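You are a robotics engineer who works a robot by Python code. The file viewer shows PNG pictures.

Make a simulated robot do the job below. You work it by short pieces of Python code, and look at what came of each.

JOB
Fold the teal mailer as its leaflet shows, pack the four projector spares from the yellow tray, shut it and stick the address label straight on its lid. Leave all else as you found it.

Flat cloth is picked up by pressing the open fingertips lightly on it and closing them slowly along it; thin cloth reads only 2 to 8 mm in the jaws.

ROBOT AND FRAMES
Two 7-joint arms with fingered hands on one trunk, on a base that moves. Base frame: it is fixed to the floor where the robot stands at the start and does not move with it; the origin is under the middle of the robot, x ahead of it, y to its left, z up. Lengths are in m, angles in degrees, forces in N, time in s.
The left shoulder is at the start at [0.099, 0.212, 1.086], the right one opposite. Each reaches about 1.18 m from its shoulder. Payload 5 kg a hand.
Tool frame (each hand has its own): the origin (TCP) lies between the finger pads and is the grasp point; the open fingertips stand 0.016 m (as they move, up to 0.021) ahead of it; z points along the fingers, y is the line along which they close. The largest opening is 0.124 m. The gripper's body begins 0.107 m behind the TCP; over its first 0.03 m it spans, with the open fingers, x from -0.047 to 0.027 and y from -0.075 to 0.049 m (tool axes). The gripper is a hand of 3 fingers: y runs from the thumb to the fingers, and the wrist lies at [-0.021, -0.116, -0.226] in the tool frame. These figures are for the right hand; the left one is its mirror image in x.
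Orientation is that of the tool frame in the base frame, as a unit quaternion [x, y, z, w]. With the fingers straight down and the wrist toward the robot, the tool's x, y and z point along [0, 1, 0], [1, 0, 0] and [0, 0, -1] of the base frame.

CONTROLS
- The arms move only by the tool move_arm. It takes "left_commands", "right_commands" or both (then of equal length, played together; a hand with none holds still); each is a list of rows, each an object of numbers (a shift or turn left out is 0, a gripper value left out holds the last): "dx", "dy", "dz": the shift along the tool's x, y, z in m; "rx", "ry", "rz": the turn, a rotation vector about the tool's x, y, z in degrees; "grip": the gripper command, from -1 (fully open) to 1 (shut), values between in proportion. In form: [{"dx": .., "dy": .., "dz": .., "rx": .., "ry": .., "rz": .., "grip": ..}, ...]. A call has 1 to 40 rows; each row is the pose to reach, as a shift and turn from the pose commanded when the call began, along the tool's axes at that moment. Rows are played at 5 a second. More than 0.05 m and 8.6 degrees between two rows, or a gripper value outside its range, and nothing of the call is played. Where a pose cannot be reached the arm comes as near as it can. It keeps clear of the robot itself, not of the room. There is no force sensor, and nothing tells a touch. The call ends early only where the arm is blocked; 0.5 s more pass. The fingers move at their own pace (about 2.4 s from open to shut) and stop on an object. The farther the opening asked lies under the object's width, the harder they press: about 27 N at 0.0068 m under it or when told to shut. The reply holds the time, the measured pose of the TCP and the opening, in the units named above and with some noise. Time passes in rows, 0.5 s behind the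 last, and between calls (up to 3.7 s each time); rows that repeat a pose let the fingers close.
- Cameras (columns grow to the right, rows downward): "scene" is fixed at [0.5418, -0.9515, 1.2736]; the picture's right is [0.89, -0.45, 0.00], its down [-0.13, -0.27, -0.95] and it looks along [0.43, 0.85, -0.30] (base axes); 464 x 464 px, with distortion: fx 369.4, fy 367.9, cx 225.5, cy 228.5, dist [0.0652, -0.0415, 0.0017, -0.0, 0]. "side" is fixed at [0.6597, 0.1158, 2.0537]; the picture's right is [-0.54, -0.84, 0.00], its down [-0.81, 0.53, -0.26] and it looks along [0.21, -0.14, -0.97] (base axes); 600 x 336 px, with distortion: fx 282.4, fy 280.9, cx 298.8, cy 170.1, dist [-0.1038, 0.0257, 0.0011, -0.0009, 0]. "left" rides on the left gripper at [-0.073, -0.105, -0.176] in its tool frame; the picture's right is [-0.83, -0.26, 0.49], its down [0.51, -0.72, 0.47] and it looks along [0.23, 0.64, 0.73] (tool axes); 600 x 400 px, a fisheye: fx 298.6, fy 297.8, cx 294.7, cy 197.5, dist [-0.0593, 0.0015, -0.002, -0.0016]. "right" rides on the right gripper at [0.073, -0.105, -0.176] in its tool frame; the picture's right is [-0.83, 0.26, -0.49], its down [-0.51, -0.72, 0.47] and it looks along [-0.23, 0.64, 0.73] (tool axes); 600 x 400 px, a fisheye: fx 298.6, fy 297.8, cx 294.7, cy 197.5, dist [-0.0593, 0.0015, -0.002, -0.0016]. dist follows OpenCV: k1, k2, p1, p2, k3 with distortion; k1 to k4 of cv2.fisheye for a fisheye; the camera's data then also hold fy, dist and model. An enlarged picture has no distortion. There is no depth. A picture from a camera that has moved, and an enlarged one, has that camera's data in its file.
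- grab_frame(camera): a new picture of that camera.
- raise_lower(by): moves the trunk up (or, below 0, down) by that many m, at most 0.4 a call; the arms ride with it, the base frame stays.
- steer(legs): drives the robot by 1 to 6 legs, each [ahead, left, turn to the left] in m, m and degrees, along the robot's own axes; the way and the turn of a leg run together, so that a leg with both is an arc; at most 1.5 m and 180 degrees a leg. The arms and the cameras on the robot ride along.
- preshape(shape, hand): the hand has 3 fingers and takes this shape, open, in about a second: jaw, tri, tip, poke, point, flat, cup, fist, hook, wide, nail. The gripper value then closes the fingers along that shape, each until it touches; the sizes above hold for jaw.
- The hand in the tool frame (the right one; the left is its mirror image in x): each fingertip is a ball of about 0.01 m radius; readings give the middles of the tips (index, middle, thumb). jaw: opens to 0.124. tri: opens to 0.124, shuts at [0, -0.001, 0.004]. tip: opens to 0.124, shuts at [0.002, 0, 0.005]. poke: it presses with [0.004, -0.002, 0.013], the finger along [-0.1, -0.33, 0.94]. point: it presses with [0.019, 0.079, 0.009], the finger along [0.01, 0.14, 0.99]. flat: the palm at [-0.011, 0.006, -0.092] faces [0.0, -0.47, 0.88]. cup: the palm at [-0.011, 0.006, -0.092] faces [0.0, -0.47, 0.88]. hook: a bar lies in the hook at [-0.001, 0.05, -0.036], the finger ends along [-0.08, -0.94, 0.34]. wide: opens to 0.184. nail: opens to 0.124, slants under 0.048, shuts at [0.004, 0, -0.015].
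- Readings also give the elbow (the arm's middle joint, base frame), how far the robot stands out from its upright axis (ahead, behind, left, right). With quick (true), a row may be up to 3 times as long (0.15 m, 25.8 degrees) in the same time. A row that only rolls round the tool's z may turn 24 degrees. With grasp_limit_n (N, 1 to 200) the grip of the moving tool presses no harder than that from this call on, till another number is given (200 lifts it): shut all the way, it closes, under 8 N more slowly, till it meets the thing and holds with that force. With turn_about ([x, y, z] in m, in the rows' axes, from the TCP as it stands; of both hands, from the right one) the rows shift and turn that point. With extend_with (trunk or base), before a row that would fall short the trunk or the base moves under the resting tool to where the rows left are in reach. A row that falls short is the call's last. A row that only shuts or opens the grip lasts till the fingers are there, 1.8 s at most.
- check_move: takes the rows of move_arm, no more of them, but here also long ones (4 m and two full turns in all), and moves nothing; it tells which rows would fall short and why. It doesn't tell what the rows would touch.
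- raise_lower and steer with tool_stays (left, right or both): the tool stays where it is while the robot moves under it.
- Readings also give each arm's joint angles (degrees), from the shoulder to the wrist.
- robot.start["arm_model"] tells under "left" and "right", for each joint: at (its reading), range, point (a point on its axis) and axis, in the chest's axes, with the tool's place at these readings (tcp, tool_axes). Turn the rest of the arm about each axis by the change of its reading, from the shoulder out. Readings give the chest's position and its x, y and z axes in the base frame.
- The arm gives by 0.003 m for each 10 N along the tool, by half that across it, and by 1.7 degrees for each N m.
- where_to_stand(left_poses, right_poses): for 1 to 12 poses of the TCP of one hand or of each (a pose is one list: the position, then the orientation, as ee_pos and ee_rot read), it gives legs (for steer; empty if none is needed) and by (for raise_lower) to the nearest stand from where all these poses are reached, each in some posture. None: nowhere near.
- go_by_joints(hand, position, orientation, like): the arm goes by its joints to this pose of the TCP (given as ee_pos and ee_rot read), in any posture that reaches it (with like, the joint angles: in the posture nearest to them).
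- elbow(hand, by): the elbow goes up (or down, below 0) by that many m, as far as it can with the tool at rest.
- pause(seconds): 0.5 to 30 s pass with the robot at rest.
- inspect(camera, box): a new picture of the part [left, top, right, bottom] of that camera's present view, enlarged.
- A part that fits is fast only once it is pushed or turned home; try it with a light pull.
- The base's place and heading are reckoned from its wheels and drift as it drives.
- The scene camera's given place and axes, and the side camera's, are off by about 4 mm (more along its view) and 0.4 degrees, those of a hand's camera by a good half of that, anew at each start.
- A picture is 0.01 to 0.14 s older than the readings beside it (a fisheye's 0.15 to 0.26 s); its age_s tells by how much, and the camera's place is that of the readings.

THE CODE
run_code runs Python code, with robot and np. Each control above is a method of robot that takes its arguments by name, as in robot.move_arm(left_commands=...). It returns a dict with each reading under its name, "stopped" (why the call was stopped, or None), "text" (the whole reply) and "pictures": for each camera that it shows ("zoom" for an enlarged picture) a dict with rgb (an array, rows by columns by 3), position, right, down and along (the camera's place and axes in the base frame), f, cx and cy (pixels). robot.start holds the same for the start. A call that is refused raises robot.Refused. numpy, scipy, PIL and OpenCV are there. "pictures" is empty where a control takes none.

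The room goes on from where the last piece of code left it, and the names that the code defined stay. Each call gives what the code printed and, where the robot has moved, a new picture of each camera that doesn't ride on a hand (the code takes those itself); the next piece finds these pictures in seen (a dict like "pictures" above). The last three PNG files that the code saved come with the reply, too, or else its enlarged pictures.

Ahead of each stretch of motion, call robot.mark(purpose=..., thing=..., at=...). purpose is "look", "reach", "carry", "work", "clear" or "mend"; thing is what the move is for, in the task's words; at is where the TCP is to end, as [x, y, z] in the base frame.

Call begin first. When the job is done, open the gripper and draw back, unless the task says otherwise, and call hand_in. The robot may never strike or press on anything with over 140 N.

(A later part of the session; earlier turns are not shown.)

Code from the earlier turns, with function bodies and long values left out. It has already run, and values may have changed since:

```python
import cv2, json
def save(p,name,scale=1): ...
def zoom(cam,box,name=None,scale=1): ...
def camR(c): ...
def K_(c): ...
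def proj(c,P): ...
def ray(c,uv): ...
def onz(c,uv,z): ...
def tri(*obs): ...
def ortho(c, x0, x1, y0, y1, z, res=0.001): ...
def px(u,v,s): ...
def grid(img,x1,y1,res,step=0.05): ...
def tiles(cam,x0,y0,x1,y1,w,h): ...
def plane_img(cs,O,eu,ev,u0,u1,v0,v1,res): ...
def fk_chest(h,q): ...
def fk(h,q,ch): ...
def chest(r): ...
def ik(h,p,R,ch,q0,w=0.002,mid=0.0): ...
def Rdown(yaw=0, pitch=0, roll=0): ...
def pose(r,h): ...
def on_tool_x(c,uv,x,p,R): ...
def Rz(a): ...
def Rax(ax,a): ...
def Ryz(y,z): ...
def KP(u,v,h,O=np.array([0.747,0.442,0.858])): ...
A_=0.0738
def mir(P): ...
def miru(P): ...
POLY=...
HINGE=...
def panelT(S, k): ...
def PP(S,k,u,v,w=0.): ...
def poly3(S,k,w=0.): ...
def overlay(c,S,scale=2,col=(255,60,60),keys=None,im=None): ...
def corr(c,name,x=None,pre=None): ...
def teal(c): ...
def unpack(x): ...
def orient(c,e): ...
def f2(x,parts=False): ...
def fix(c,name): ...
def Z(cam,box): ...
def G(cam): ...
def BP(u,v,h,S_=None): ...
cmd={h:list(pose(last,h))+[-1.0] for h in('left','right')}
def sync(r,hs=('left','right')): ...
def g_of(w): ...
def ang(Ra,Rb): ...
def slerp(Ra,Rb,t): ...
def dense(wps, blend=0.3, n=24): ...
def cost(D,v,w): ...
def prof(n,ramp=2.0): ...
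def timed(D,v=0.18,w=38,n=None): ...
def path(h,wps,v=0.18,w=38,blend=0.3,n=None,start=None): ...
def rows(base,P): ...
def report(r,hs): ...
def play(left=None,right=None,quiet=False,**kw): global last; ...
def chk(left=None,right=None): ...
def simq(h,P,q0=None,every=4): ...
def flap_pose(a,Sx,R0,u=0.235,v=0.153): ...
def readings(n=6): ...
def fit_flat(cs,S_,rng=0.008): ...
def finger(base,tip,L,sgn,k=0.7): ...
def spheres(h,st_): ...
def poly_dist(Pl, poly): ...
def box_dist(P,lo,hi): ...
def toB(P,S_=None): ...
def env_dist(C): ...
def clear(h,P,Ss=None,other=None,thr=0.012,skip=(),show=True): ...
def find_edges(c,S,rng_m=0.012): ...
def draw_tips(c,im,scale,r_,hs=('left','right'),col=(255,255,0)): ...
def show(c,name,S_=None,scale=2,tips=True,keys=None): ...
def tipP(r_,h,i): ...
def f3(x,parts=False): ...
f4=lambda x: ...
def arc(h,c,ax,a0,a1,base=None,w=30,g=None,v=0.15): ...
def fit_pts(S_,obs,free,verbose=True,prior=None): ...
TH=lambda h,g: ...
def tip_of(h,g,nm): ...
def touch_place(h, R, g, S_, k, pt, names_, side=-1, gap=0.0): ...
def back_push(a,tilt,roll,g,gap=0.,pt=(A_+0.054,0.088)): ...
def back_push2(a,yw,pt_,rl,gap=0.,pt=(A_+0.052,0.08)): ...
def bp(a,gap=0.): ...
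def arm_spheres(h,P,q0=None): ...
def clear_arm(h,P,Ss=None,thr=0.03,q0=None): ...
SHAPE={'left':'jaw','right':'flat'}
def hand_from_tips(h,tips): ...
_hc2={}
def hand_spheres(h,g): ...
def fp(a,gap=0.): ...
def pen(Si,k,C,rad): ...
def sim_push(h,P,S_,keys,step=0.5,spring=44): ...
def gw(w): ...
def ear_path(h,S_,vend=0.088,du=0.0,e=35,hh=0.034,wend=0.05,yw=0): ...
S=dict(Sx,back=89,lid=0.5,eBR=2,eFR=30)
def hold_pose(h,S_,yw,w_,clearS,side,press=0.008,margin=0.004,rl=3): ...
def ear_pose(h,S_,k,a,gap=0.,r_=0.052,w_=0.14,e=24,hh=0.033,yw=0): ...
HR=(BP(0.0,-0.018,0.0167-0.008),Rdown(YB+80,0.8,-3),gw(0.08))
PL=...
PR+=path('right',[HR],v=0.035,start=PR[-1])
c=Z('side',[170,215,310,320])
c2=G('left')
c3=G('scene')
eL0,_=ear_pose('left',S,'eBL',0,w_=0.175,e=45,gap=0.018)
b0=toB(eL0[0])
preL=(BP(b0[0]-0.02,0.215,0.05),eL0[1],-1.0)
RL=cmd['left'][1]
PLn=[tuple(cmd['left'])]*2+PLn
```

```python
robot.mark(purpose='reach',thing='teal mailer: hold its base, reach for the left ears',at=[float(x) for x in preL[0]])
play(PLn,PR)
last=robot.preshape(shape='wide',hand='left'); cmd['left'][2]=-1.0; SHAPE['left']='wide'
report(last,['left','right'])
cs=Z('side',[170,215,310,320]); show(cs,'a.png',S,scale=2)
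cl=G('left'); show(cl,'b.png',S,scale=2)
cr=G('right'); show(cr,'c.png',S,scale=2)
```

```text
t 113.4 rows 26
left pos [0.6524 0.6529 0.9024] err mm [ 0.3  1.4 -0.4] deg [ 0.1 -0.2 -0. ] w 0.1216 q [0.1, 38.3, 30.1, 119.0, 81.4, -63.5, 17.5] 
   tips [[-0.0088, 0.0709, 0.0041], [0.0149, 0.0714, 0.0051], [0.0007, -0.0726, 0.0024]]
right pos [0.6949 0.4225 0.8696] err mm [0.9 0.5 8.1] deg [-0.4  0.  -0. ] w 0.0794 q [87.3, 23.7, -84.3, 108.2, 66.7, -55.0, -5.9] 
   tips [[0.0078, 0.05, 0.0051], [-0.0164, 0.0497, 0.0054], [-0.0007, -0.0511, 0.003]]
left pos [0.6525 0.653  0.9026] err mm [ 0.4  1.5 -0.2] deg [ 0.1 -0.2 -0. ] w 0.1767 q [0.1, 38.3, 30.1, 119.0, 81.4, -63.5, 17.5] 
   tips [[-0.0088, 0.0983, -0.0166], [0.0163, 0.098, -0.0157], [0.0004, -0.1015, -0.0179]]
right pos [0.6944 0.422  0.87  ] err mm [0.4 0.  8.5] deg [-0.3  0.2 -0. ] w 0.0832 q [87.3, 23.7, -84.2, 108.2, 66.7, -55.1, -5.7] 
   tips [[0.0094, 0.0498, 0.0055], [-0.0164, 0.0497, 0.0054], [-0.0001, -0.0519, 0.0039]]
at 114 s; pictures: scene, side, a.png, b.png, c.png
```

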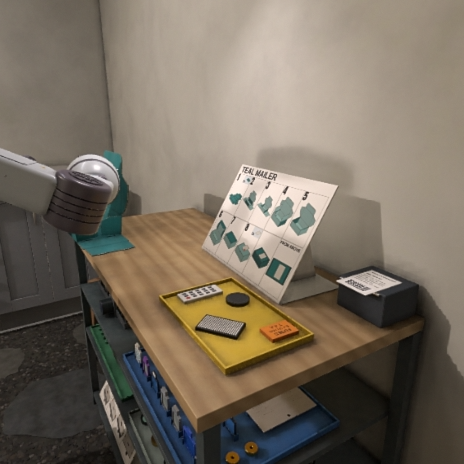

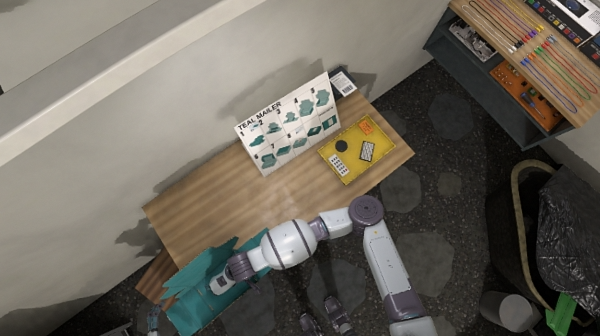

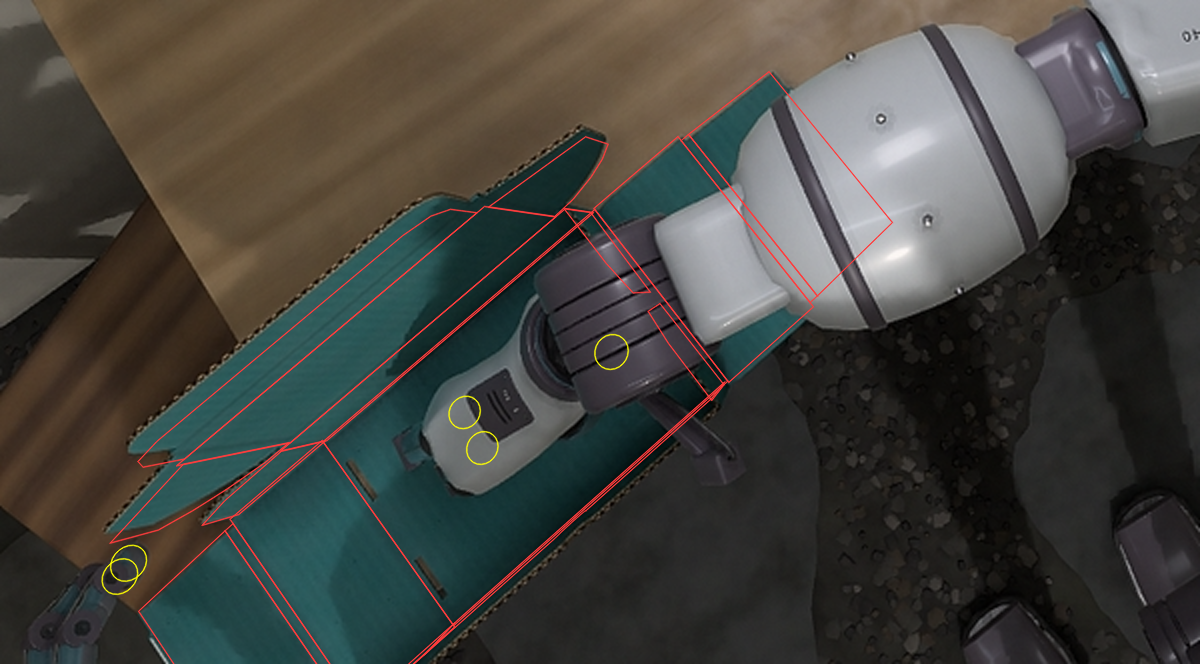

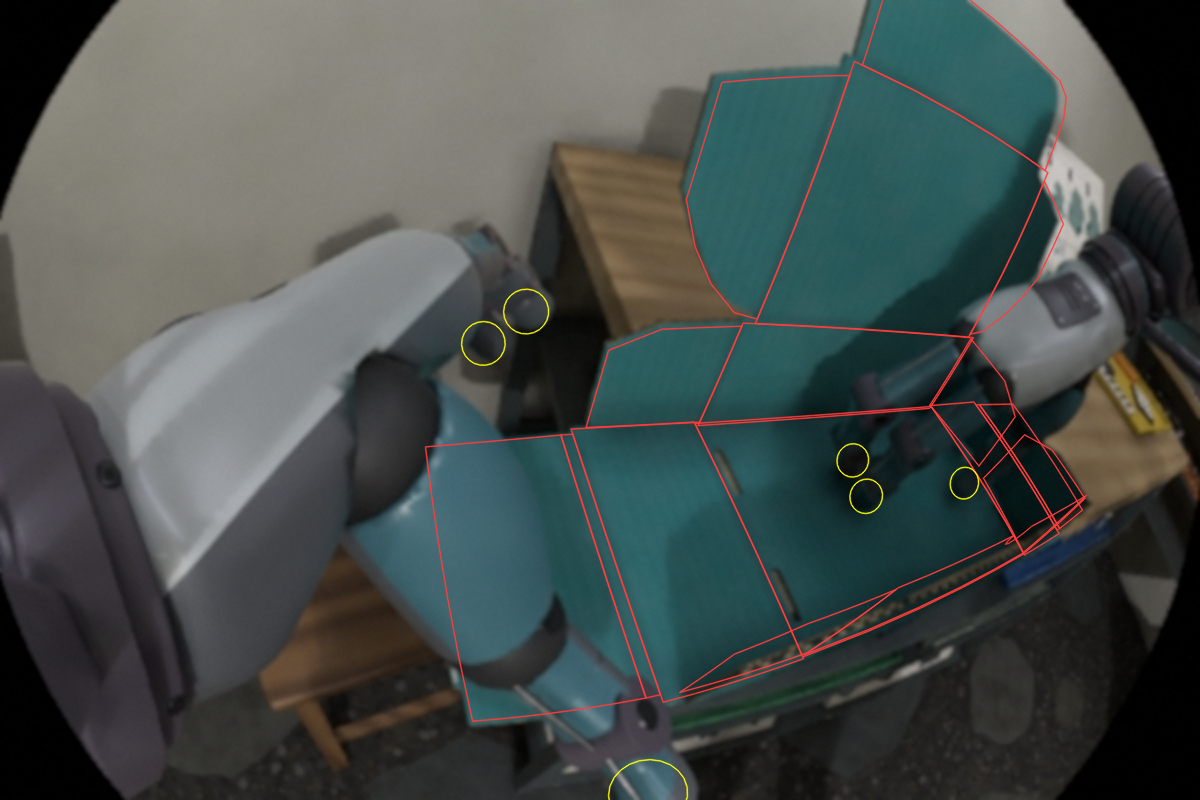

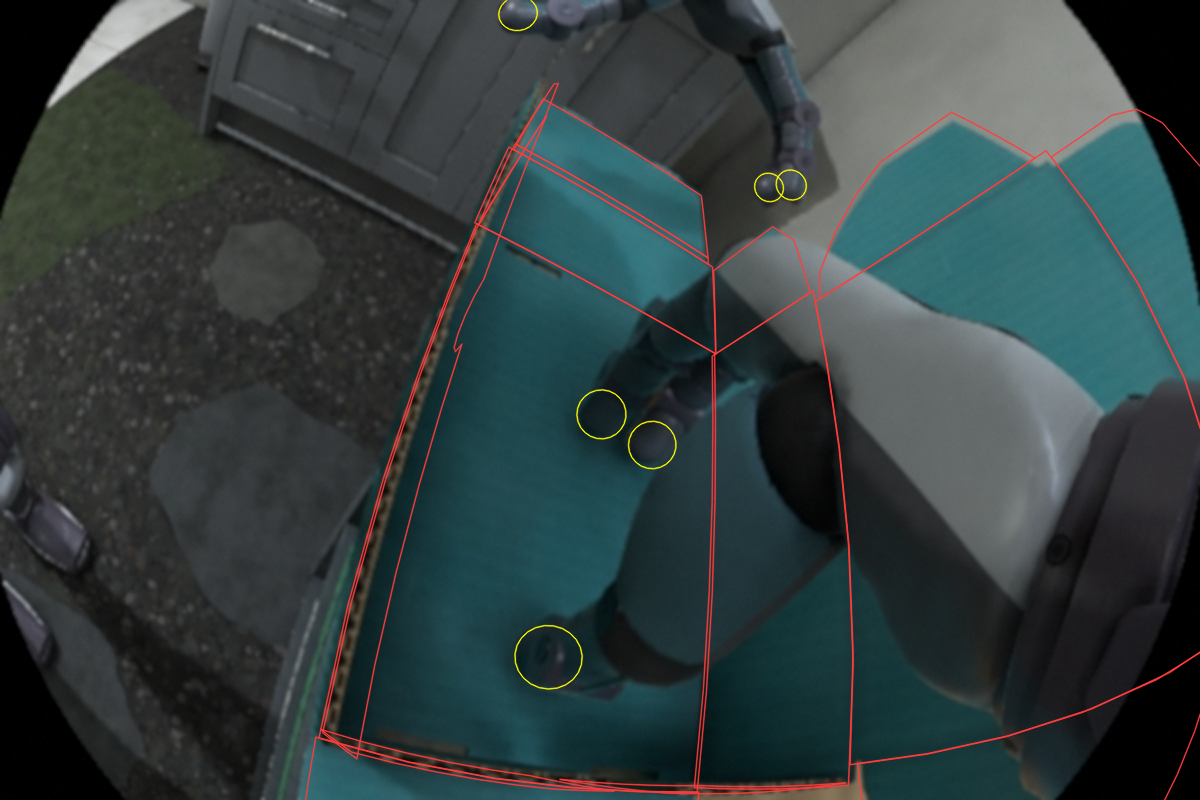

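```python
obs=[(cl,2,(713,73),'fL',(0.2618,0.1675)),(cl,2,(683,186),'fL',(0.2088,0.1675)),(cl,2,(606,344),'eBL',(0.1283,0.1816)),(cs,2,(106,528),'fL',(0.2618,0.1675)),(cs,2,(584,126),'fR',(0.2618,-0.1675)),
(cr,2,(954,122),'fL',(0.2618,0.1675)),(cl,2,(572,429),'oL',(0.0748,0.1888)),(cs,2,(771,72),'iR',(0.0678,-0.2654)),(cs,2,(139,611),'iL',(0.0678,0.2654)),(cr,2,(701,195),'iL',(0.0678,0.2654))]
T=fit_pts(S,obs,['x','y','yaw','back','lid','fL'])
print(POLY['eBL'])
for fr in (88,86,84):
    T2=dict(T,front=fr); print(fr,[(((proj(cs,PP(T2,'front',-0.1458,v_))+.5)*2-.5).round(0)) for v_ in (-0.1,0.05,0.1)], ((proj(cr,PP(T2,'front',-0.1458,0.05))+.5)*2-.5).round(0))
show(cs,'a.png',dict(T,front=85),scale=2); show(cl,'b.png',dict(T,front=85),scale=2)
```

```text
{'x': 0.6908, 'y': 0.4389, 'yaw': 7.2, 'back': 80.2, 'lid': 5.3, 'fL': 1.3} res mm [2.4 3.1 0.4 1.6 2.2 2.3 0.3 0.1 0.9 0.7]
[(0.0765, 0.1125), (0.0774, 0.1816), (0.1283, 0.1816), (0.141, 0.1574), (0.1442, 0.1125)]
88 [array([698., 413.]), array([507., 582.]), array([442., 640.])] [509. 200.]
86 [array([700., 416.]), array([510., 585.]), array([444., 644.])] [503. 197.]
84 [array([703., 419.]), array([512., 589.]), array([446., 647.])] [496. 193.]
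at 114 s; pictures: a.png, b.png
```

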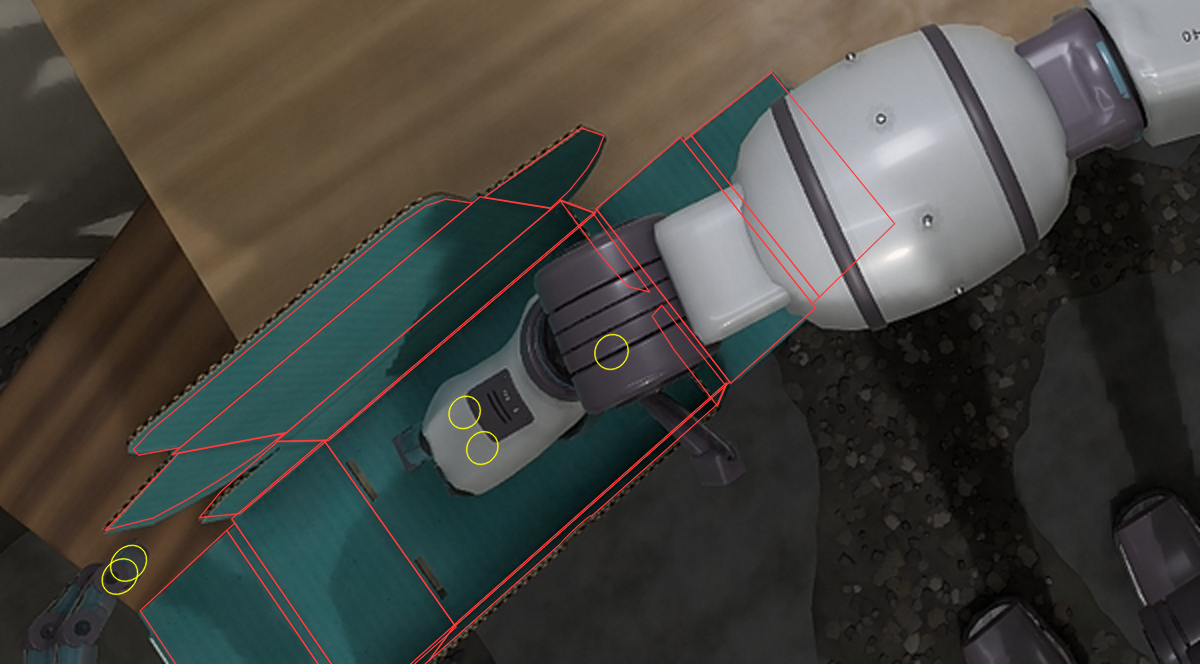

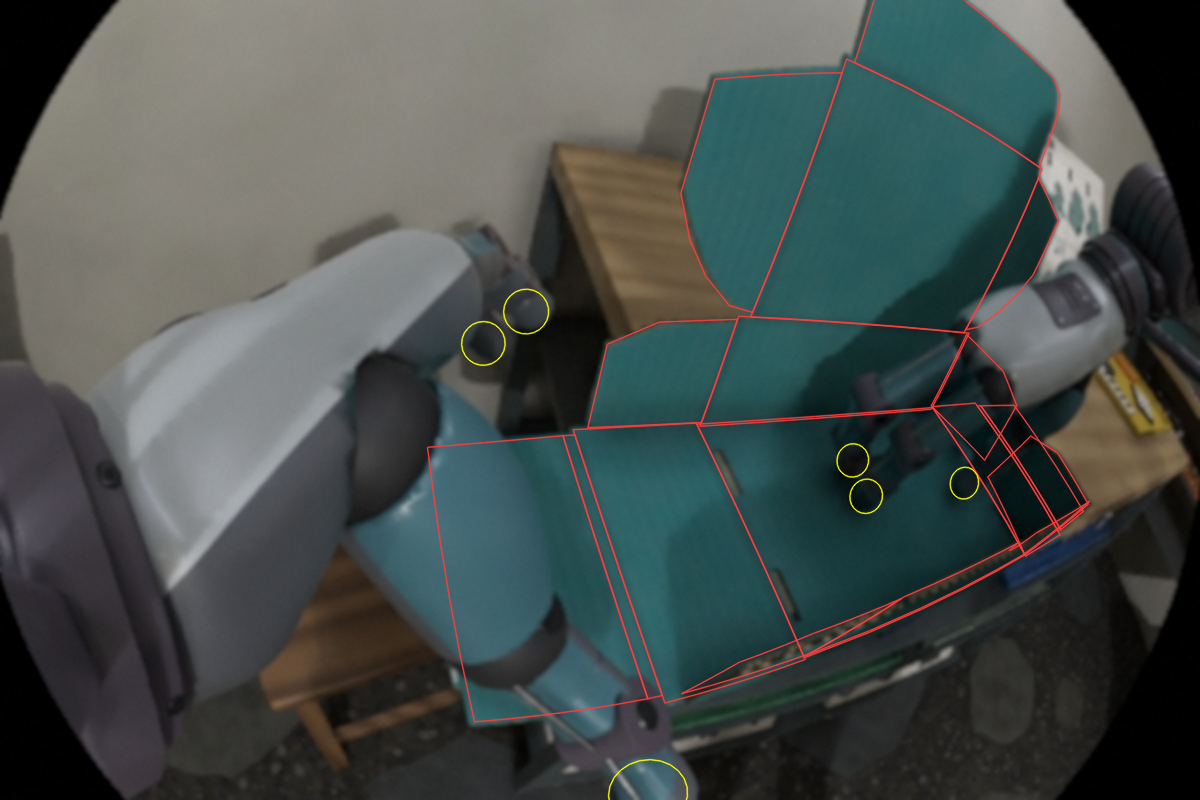

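```python
S=dict(T,front=85.,back=81.,lid=4.5)
E_=[ear_pose('left',S,'eBL',a,w_=0.175,e=45,gap=0.016*max(0,1-a/12) if a<12 else 0.,hh=0.036) for a in list(range(0,137,4))]
st0=E_[0][0]
print(toB(st0[0]),toB(cmd['left'][0]))
P1=path('left',[(BP(*(toB(st0[0])+[-0.002,0.03,0.008])),st0[1],st0[2]),st0],v=0.12,blend=0.4)
P2=timed([e[0] for e in E_],v=0.09)
P=P1+P2
Ss,who=sim_push('left',P,S,['eBL'])
print([ (round(s['eBL']),w['eBL']) for s,w in zip(Ss,who)])
clear('left',P,Ss,other=[cmd['right']],thr=0.008); clear_arm('left',P,Ss); chk(P)
```

```text
[0.0092 0.1604 0.0202] [-0.0119  0.2158  0.05  ]
[(0, None), (0, None), (0, None), (0, ('idx2', array([0.134, 0.189]))), (2, ('idx2', array([0.133, 0.184]))), (8, ('idx2', array([0.133, 0.185]))), (20, ('idx2', array([0.133, 0.187]))), (32, ('idx2', array([0.128, 0.181]))), (46, ('idxT', array([0.116, 0.164]))), (64, ('idxT', array([0.116, 0.164]))), (82, ('idxT', array([0.116, 0.164]))), (100, ('idxT', array([0.116, 0.164]))), (118, ('idxT', array([0.116, 0.164]))), (132, ('idxT', array([0.116, 0.164]))), (136, ('idxT', array([0.116, 0.164])))]
left 15 rows: eBL/idx2 0@7, eBL/idx3 1@8, eBL/idxT 0@14, eFL/th2 1@4, eFL/th3 0@4, eFL/thT 1@4
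left arm: 
every row is in reach
left fingertips at the last pose, as now bent (base frame): [[0.722, 0.529, 0.904], [0.72, 0.546, 0.886], [0.519, 0.511, 0.897]]
at 114 s; pictures: scene, side
```

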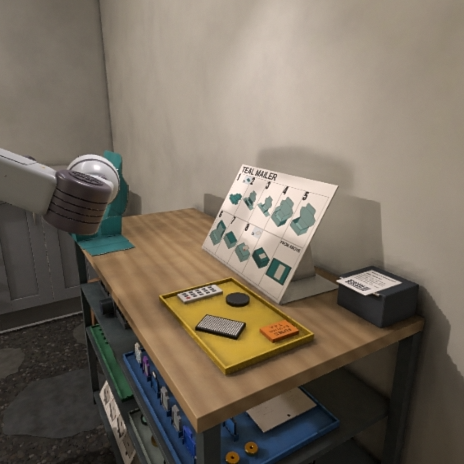

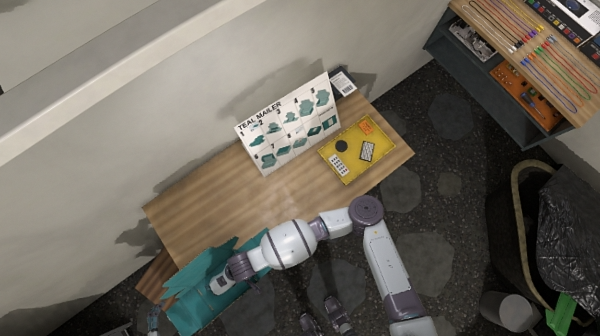

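```python
E_=[ear_pose('left',S,'eBL',a,w_=0.18,e=45,gap=0.014*max(0,1-a/12) if a<12 else 0.,hh=0.036) for a in list(range(0,137,4))]
st0=E_[0][0]
P1=path('left',[(BP(*(toB(st0[0])+[0.001,0.04,0.018])),st0[1],st0[2]),st0],v=0.12,blend=0.4)
P2=timed([e[0] for e in E_],v=0.09)
P=P1+P2
Ss,who=sim_push('left',P,S,['eBL'])
print([ (round(s['eBL']),w['eBL'] and w['eBL'][0]) for s,w in zip(Ss,who)])
o=clear('left',P,Ss,other=[cmd['right']],thr=0.008)
if min([v[0] for k,v in o.items() if k[0]=='eFL']+[1])>0.002:
    robot.mark(purpose='work',thing='teal mailer: back-left ear',at=[float(x) for x in P[-1][0]])
    play(P)
    cs=Z('side',[170,215,310,320]); show(cs,'a.png',dict(S,eBL=136),scale=2)
    cl=G('left'); show(cl,'b.png',dict(S,eBL=136),scale=2)
    cr=G('right'); show(cr,'c.png',dict(S,eBL=136),scale=2)
```

```text
[(0, None), (0, None), (0, None), (2, 'idx2'), (4, 'idx2'), (10, 'idx2'), (22, 'idx2'), (34, 'idx2'), (48, 'idxT'), (65, 'idxT'), (83, 'idxT'), (100, 'idxT'), (118, 'idxT'), (132, 'idxT'), (136, 'idxT')]
left 15 rows: eBL/idx2 0@6, eBL/idx3 2@8, eBL/idxT 0@14, eFL/th2 6@4, eFL/th3 7@4, eFL/thT 8@3
t 118.0 rows 15
left pos [0.6193 0.5063 0.882 ] err mm [-0.3 -0.4  0. ] deg [-0.1 -0.1 -0. ] w 0.1803 q [-2.1, 30.4, 19.1, 133.0, 63.4, -60.4, 29.3] 
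   tips [[-0.0092, 0.0967, -0.0168], [0.0162, 0.1002, -0.016], [-0.0002, -0.1011, -0.0178]]
at 118 s; pictures: scene, side, a.png, b.png, c.png
```

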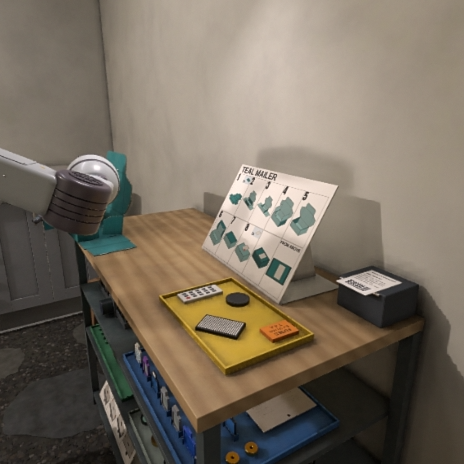

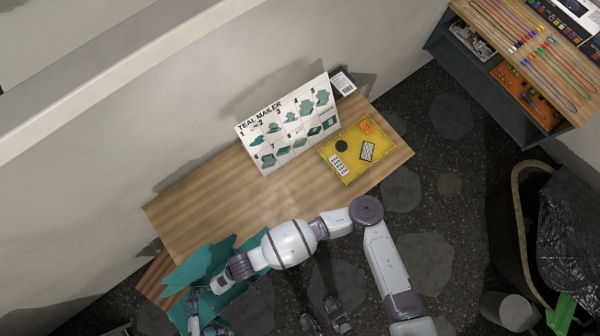

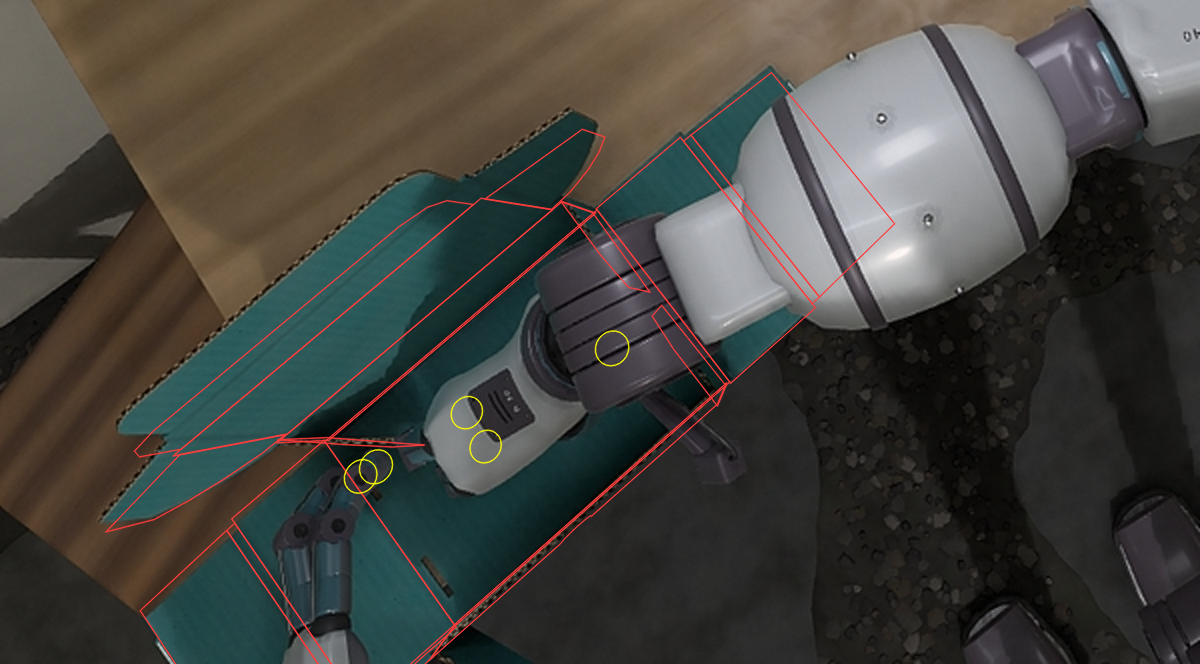

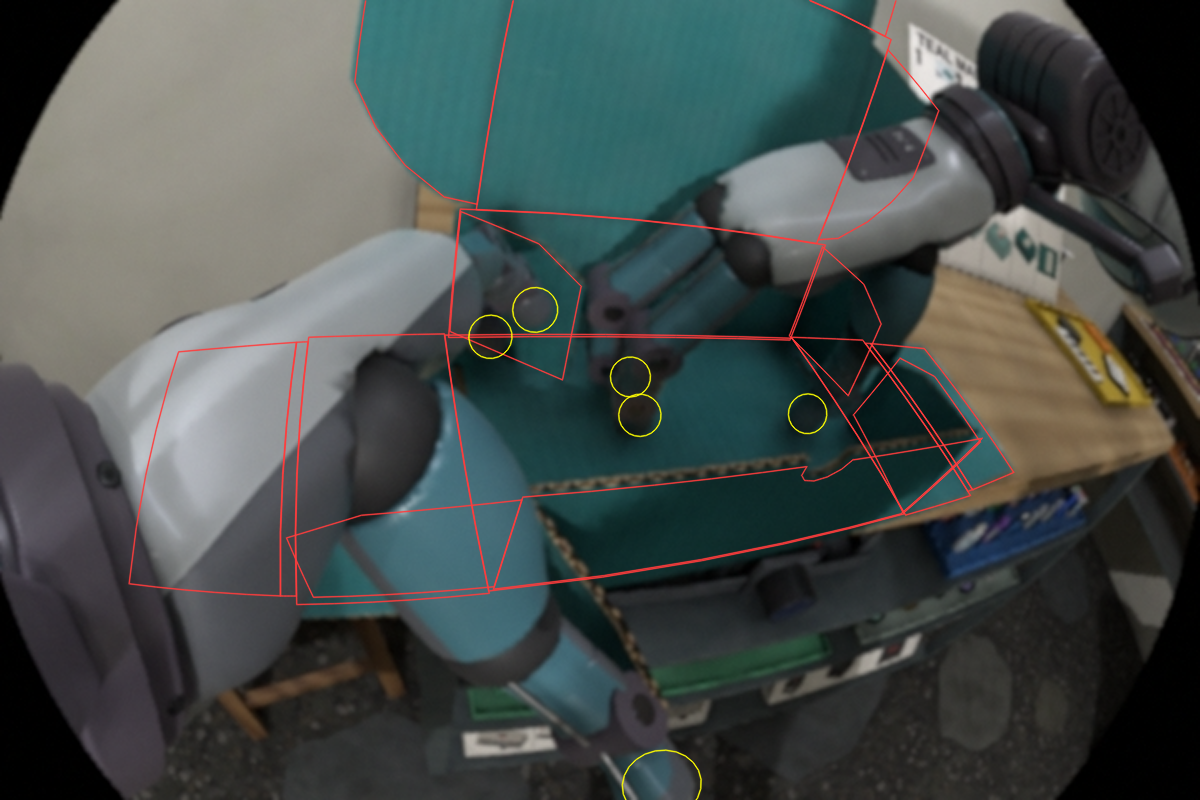

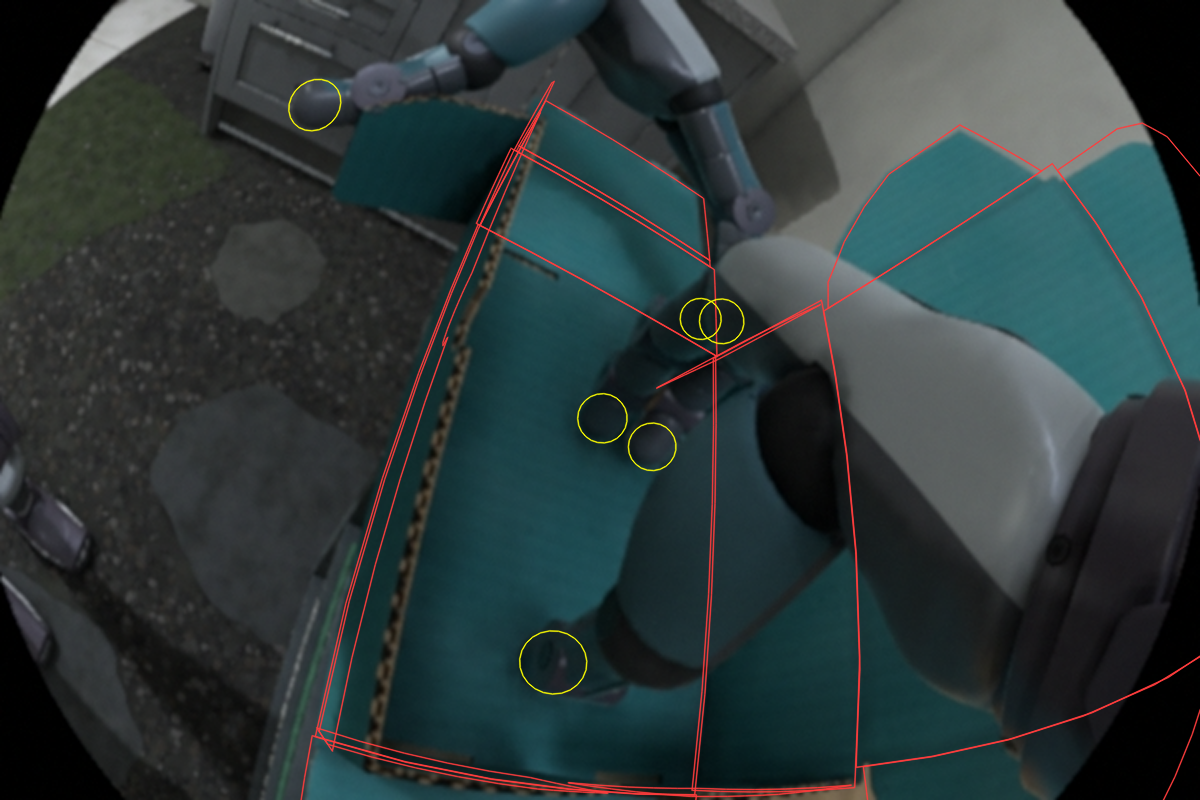

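```python
obs=[(cr,2,(332,197),'eFL',(-0.0774,0.1816)),(cr,2,(545,120),'front',(-0.1458,0.1125)),(cl,2,(662,700),'eFL',(-0.1283,0.1816)),(cr,2,(372,772),'front',(-0.1458,-0.1125))]
T=fit_pts(dict(S,eFL=-80,eBL=136),obs,['eFL','front'])
im=cv2.resize(cr['rgb'],None,fx=2,fy=2,interpolation=cv2.INTER_CUBIC); overlay(cr,T,2,im=im,keys=['eFL','front'])
C,rad,nm=spheres('left',cmd['left'])
for c_,r_,n_ in zip(C,rad,nm):
    if n_.startswith('th') or n_.startswith('idx'):
        uv=(proj(cr,c_)+.5)*2-.5; cv2.circle(im,(int(uv[0]),int(uv[1])),int(2*cr['f']*r_/np.linalg.norm(c_-cr['position'])),(255,255,0),1)
save(cv2.resize(im[0:400,200:900],None,fx=1.7,fy=1.7,interpolation=cv2.INTER_CUBIC),'a.png')
print([(n_,toB(c_).round(3)) for c_,n_ in zip(C,nm) if n_.startswith('th')])
c=Z('side',[165,270,265,336]); show(c,'b.png',T,scale=2,keys=['eFL','front','oL','eBL'])
print([toB(PP(T,'eFL',*p_)).round(3) for p_ in POLY['eFL']])
```

```text
{'eFL': -113.2, 'front': 89.5} res mm [3.  2.9 2.3 3.5]
[('th1', array([-0.099,  0.156,  0.109])), ('th1', array([-0.11 ,  0.151,  0.104])), ('th1', array([-0.121,  0.147,  0.1  ])), ('th1', array([-0.132,  0.142,  0.095])), ('th1', array([-0.142,  0.138,  0.091])), ('th2', array([-0.142,  0.138,  0.091])), ('th2', array([-0.149,  0.128,  0.081])), ('th2', array([-0.155,  0.119,  0.072])), ('th2', array([-0.161,  0.11 ,  0.063])), ('th3', array([-0.162,  0.099,  0.052])), ('thT', array([-0.163,  0.089,  0.042]))]
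[array([-0.074,  0.113,  0.002]), array([-0.138,  0.086,  0.002]), array([-0.138,  0.086,  0.053]), array([-0.116,  0.096,  0.066]), array([-0.075,  0.113,  0.069])]
at 118 s; pictures: a.png, b.png
```

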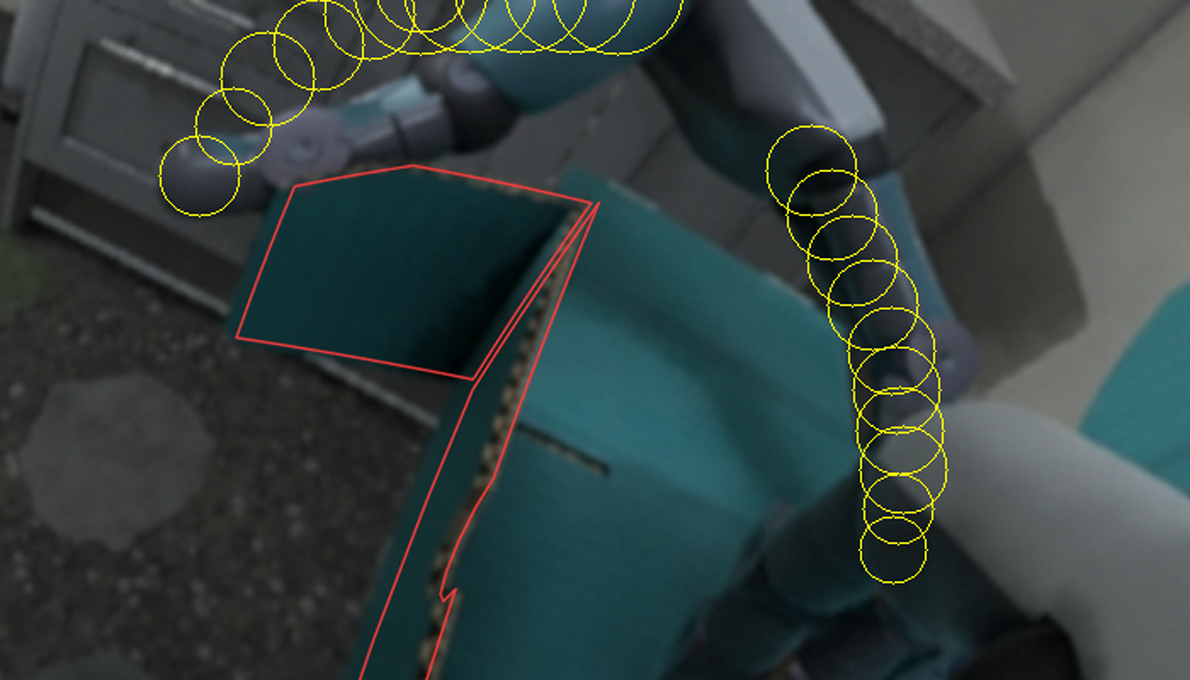

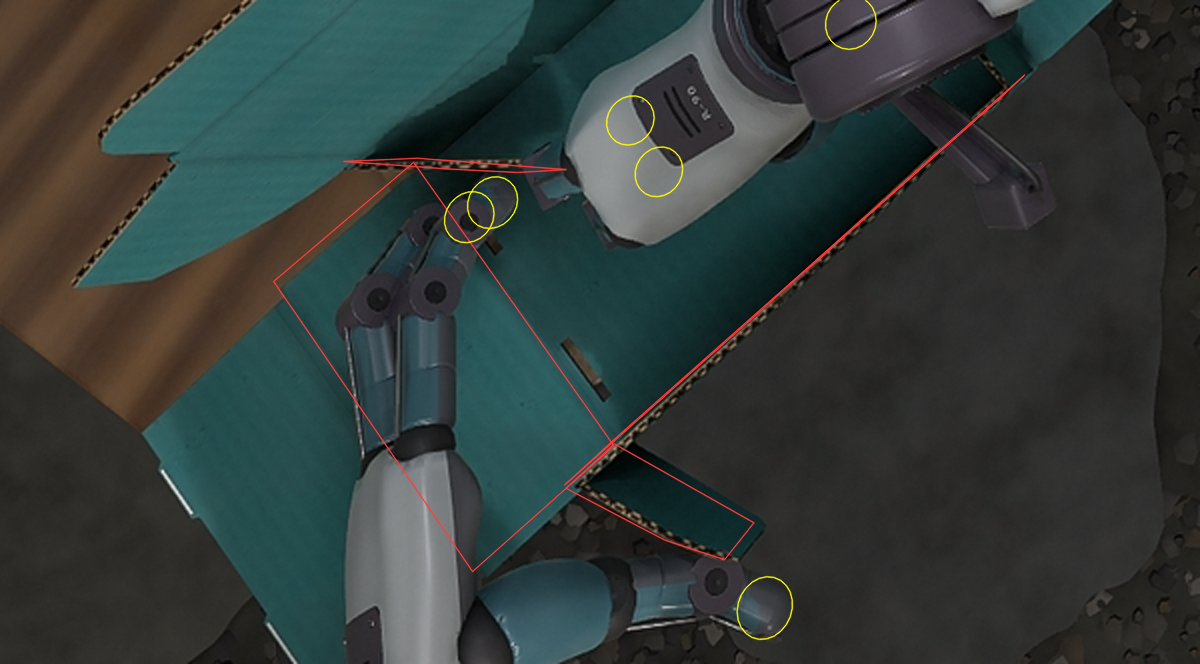

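```python
cz=c
p,R=pose(last,'left')
def on_x(c_,uv,sc,x):
    o=c_['position']; d=ray(c_,px(*uv,sc)) if False else None
    return None
C,rad,nm=hand_spheres('left',cmd['left'][2])
for n_ in ('idx1','idx2','idx3','idxT','mid1','mid2','midT','th1','th2','th3','thT'):
    print(n_,[C[i].round(3).tolist() for i in range(len(nm)) if nm[i]==n_][::3])
```

```text
idx1 [[-0.008, 0.03, -0.092], [-0.008, 0.062, -0.07]]
idx2 [[-0.008, 0.073, -0.062], [-0.008, 0.091, -0.036]]
idx3 [[-0.008, 0.096, -0.027]]
idxT [[-0.008, 0.1, -0.017]]
mid1 [[0.025, 0.039, -0.096], [0.023, 0.078, -0.078]]
mid2 [[0.022, 0.091, -0.072], [0.019, 0.104, -0.039]]
midT [[0.016, 0.1, -0.017]]
th1 [[-0.0, -0.037, -0.113], [-0.0, -0.069, -0.093]]
th2 [[-0.0, -0.08, -0.087], [-0.0, -0.099, -0.047]]
th3 [[-0.0, -0.1, -0.033]]
thT [[-0.0, -0.101, -0.018]]
at 118 s; pictures: none, as the robot has not moved
```

```python
p,R=pose(last,'left')
for nm_,uv,x in (('th tip',(764,607),0),('th DIP',(716,581),-0.010),('th PIP',(620,592),-0.012),('th base',(490,625),-0.012),('idx tip',(492,203),-0.009),('idx DIP',(468,222),-0.018),('idx PIP',(436,291),-0.019),('idx MCP',(425,436),-0.018),('mid DIP',(427,225),0.007),('mid PIP',(378,298),0.008),('mid MCP',(372,452),0.012)):
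    print(nm_,on_tool_x(cz,px(*uv,2),x,p,R).round(4))
# right camera (crop 200:900,0:400 of the 2x picture, 1.7x)
def cpx(u,v): return px(200+u/1.7,v/1.7,2)
for nm_,uv,uv2 in (('th tip',(199,176),(764,607)),('th DIP',(305,146),(716,581)),('th PIP',(462,75),(620,592)),('idx PIP',(940,358),(436,291))):
    P_,res=tri((cr,cpx(*uv)),(cz,px(*uv2,2))); print(nm_,(R.T@(P_-p)).round(4),res.round(4))
```

```text
th tip [ 0.     -0.1009 -0.0177]
th DIP [-0.01   -0.0794 -0.032 ]
th PIP [-0.012  -0.0563 -0.0652]
th base [-0.012  -0.0317 -0.1104]
idx tip [-0.009   0.0964 -0.017 ]
idx DIP [-0.018   0.0953 -0.0337]
idx PIP [-0.019   0.0807 -0.0601]
idx MCP [-0.018   0.0387 -0.0939]
mid DIP [ 0.007   0.107  -0.0362]
mid PIP [ 0.008   0.0951 -0.068 ]
mid MCP [ 0.012   0.0484 -0.1007]
th tip [-0.001  -0.1004 -0.0184] [0.0004 0.0004]
th DIP [-0.0121 -0.0786 -0.0331] [0.0007 0.0007]
th PIP [-0.012  -0.0559 -0.0653] [0.0004 0.0004]
idx PIP [-0.0236  0.0794 -0.0628] [0.0011 0.0011]
at 118 s; pictures: none, as the robot has not moved
```

```python
def hand_from_tips(h,tips):
    out=[]
    def cap(a,b,r,n,name):
        for t in np.linspace(0,1,n): out.append((np.array(a)+(np.array(b)-np.array(a))*t,r,name))
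    for nm,b,t,L,s_ in (('idx',(0.008,0.034,-0.093),tips[0],(.054,.031,.019),1),('mid',(-0.023,0.043,-0.098),tips[1],(.058,.035,.021),1)):
        J=finger(b,t,L,s_); cap(J[0],J[1],0.012,5,nm+'1'); cap(J[1],J[2],0.012,4,nm+'2'); out.append(((J[2]+J[3])/2,0.0098,nm+'3')); out.append((J[3],0.0093,nm+'T'))
    b=np.array([0,-0.033,-0.111]); t=np.array(tips[2],float); d=t-b; n_=np.array([0,d[2],-d[1]]); n_/=np.linalg.norm(n_)
    f_=np.clip((-t[1]-0.05)/0.05,0,1)
    J=[b,b+0.44*d+0.007*f_*n_,b+0.79*d+0.0086*f_*n_,t]
    cap(J[0],J[1],0.019,5,'th1'); cap(J[1],J[2],0.0125,4,'th2'); out.append(((J[2]+J[3])/2,0.0102,'th3')); out.append((J[3],0.0102,'thT'))
    for xx in (-0.016,0.004): cap((xx,-0.055,-0.138),(xx,0.03,-0.108),0.021,7,'palm')
    cap((-0.021,-0.066,-0.16),(-0.021,-0.09,-0.192),0.033,3,'flange'); cap((-0.024,-0.116,-0.226),(-0.018,-0.116,-0.226),0.052,2,'drum')
    cap((0.0,-0.085,-0.18),(0.07,-0.113,-0.188),0.009,6,'stalk'); out.append((np.array([0.077,-0.113,-0.187]),0.019,'cam'))
    C=np.array([o[0] for o in out])
    if h=='left': C[:,0]*=-1
    return C,np.array([o[1] for o in out]),[o[2] for o in out]
_hc2.clear()
def draw_hand(c,im,scale,h,st_=None,col=(255,255,0)):
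    C,rad,nm=spheres(h,st_ or (*pose(last,h),cmd[h][2]))
    for c_,r_,n_ in zip(C,rad,nm):
        if n_[:2] in('th','id','mi'):
            uv=(proj(c,c_)+.5)*scale-.5; cv2.circle(im,(int(uv[0]),int(uv[1])),int(scale*c['f']*r_/np.linalg.norm(c_-c['position'])),col,1)
im=cv2.resize(cz['rgb'],None,fx=2,fy=2,interpolation=cv2.INTER_CUBIC); draw_hand(cz,im,2,'left'); save(im,'a.png')
im=cv2.resize(cl['rgb'],None,fx=2,fy=2,interpolation=cv2.INTER_CUBIC); draw_hand(cl,im,2,'right'); save(im,'b.png')
S=dict(S,eBL=90.,eFL=-68.,front=86.)
def earF_pose(a,gap=0.,w_=0.04,hh=0.04,r_=0.052,yw=-85):
    pit=np.interp(a,[-20,90],[0,20]); R=Rdown(S['yaw']+yw,pit,0); g=gw(w_); Si=dict(S,eFL=a)
    return (touch_place('left',R,g,Si,'eFL',(-(A_+hh),0.1125+r_),['idxT','midT'],-1,gap),R,g),Si
for a in (-68,-40,0,40,90,115,135):
    st_,Si=earF_pose(a,0.012 if a==-68 else 0); print(a,toB(st_[0]).round(3),end=' '); clear('left',[st_],Si,other=[cmd['right']],thr=0.012)
q=simq('left',[earF_pose(a)[0] for a in (-68,-40,0,40,90,115,135)],every=1)
```

```text
-68 [-0.141  0.135  0.039] left 1 rows: 
-40 [-0.132  0.168  0.04 ] left 1 rows: eFL/mid2 4@0, eFL/mid3 3@0, eFL/midT -0@0
0 [-0.105  0.194  0.04 ] left 1 rows: eFL/mid1 5@0, eFL/mid2 -9@0, eFL/mid3 -3@0, eFL/midT -0@0
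40 [-0.064  0.194  0.039] left 1 rows: eFL/idx2 7@0, eFL/mid2 -12@0, eFL/mid3 -6@0, eFL/midT -0@0
90 [-0.031  0.153  0.037] left 1 rows: eBL/mid2 10@0, eFL/idx1 11@0, eFL/idx2 -8@0, eFL/idx3 -3@0, eFL/idxT -0@0, eFL/mid2 -9@0, eFL/mid3 -3@0, eFL/midT 2@0
115 [-0.029  0.134  0.037] left 1 rows: eBL/midT 12@0, eFL/idx1 12@0, eFL/idx2 -6@0, eFL/idx3 -2@0, eFL/idxT -0@0, eFL/mid2 3@0, eFL/mid3 8@0
135 [-0.032  0.119  0.037] left 1 rows: eFL/idx2 -5@0, eFL/idx3 -2@0, eFL/idxT 0@0
0 [0.537 0.567 0.892] [  2.  53.  17. 133.  87. -83. -49.] 0.0 0.0 elbow [0.13 0.84 1.01]
1 [0.539 0.59  0.893] [  1.  53.  20. 131.  89. -84. -52.] 0.0 0.0 elbow [0.13 0.84 1.01]
2 [0.562 0.618 0.893] [  2.  52.  21. 125.  93. -85. -58.] 0.0 0.0 elbow [0.14 0.84 1.01]
3 [0.603 0.623 0.892] [  9.  51.  18. 117.  99. -85. -63.] 0.0 0.0 elbow [0.16 0.83 0.99]
4 [0.641 0.587 0.889] [ 15.  46.  13. 113. 102. -83. -65.] 0.0 0.0 elbow [0.19 0.81 0.95]
5 [0.645 0.569 0.89 ] [ 17.  45.  11. 114. 101. -82. -63.] 0.0 0.0 elbow [0.2  0.8  0.95]
6 [0.644 0.553 0.889] [ 17.  45.  10. 115.  99. -81. -62.] 0.0 0.0 elbow [0.2  0.8  0.95]
at 118 s; pictures: a.png, b.png
```

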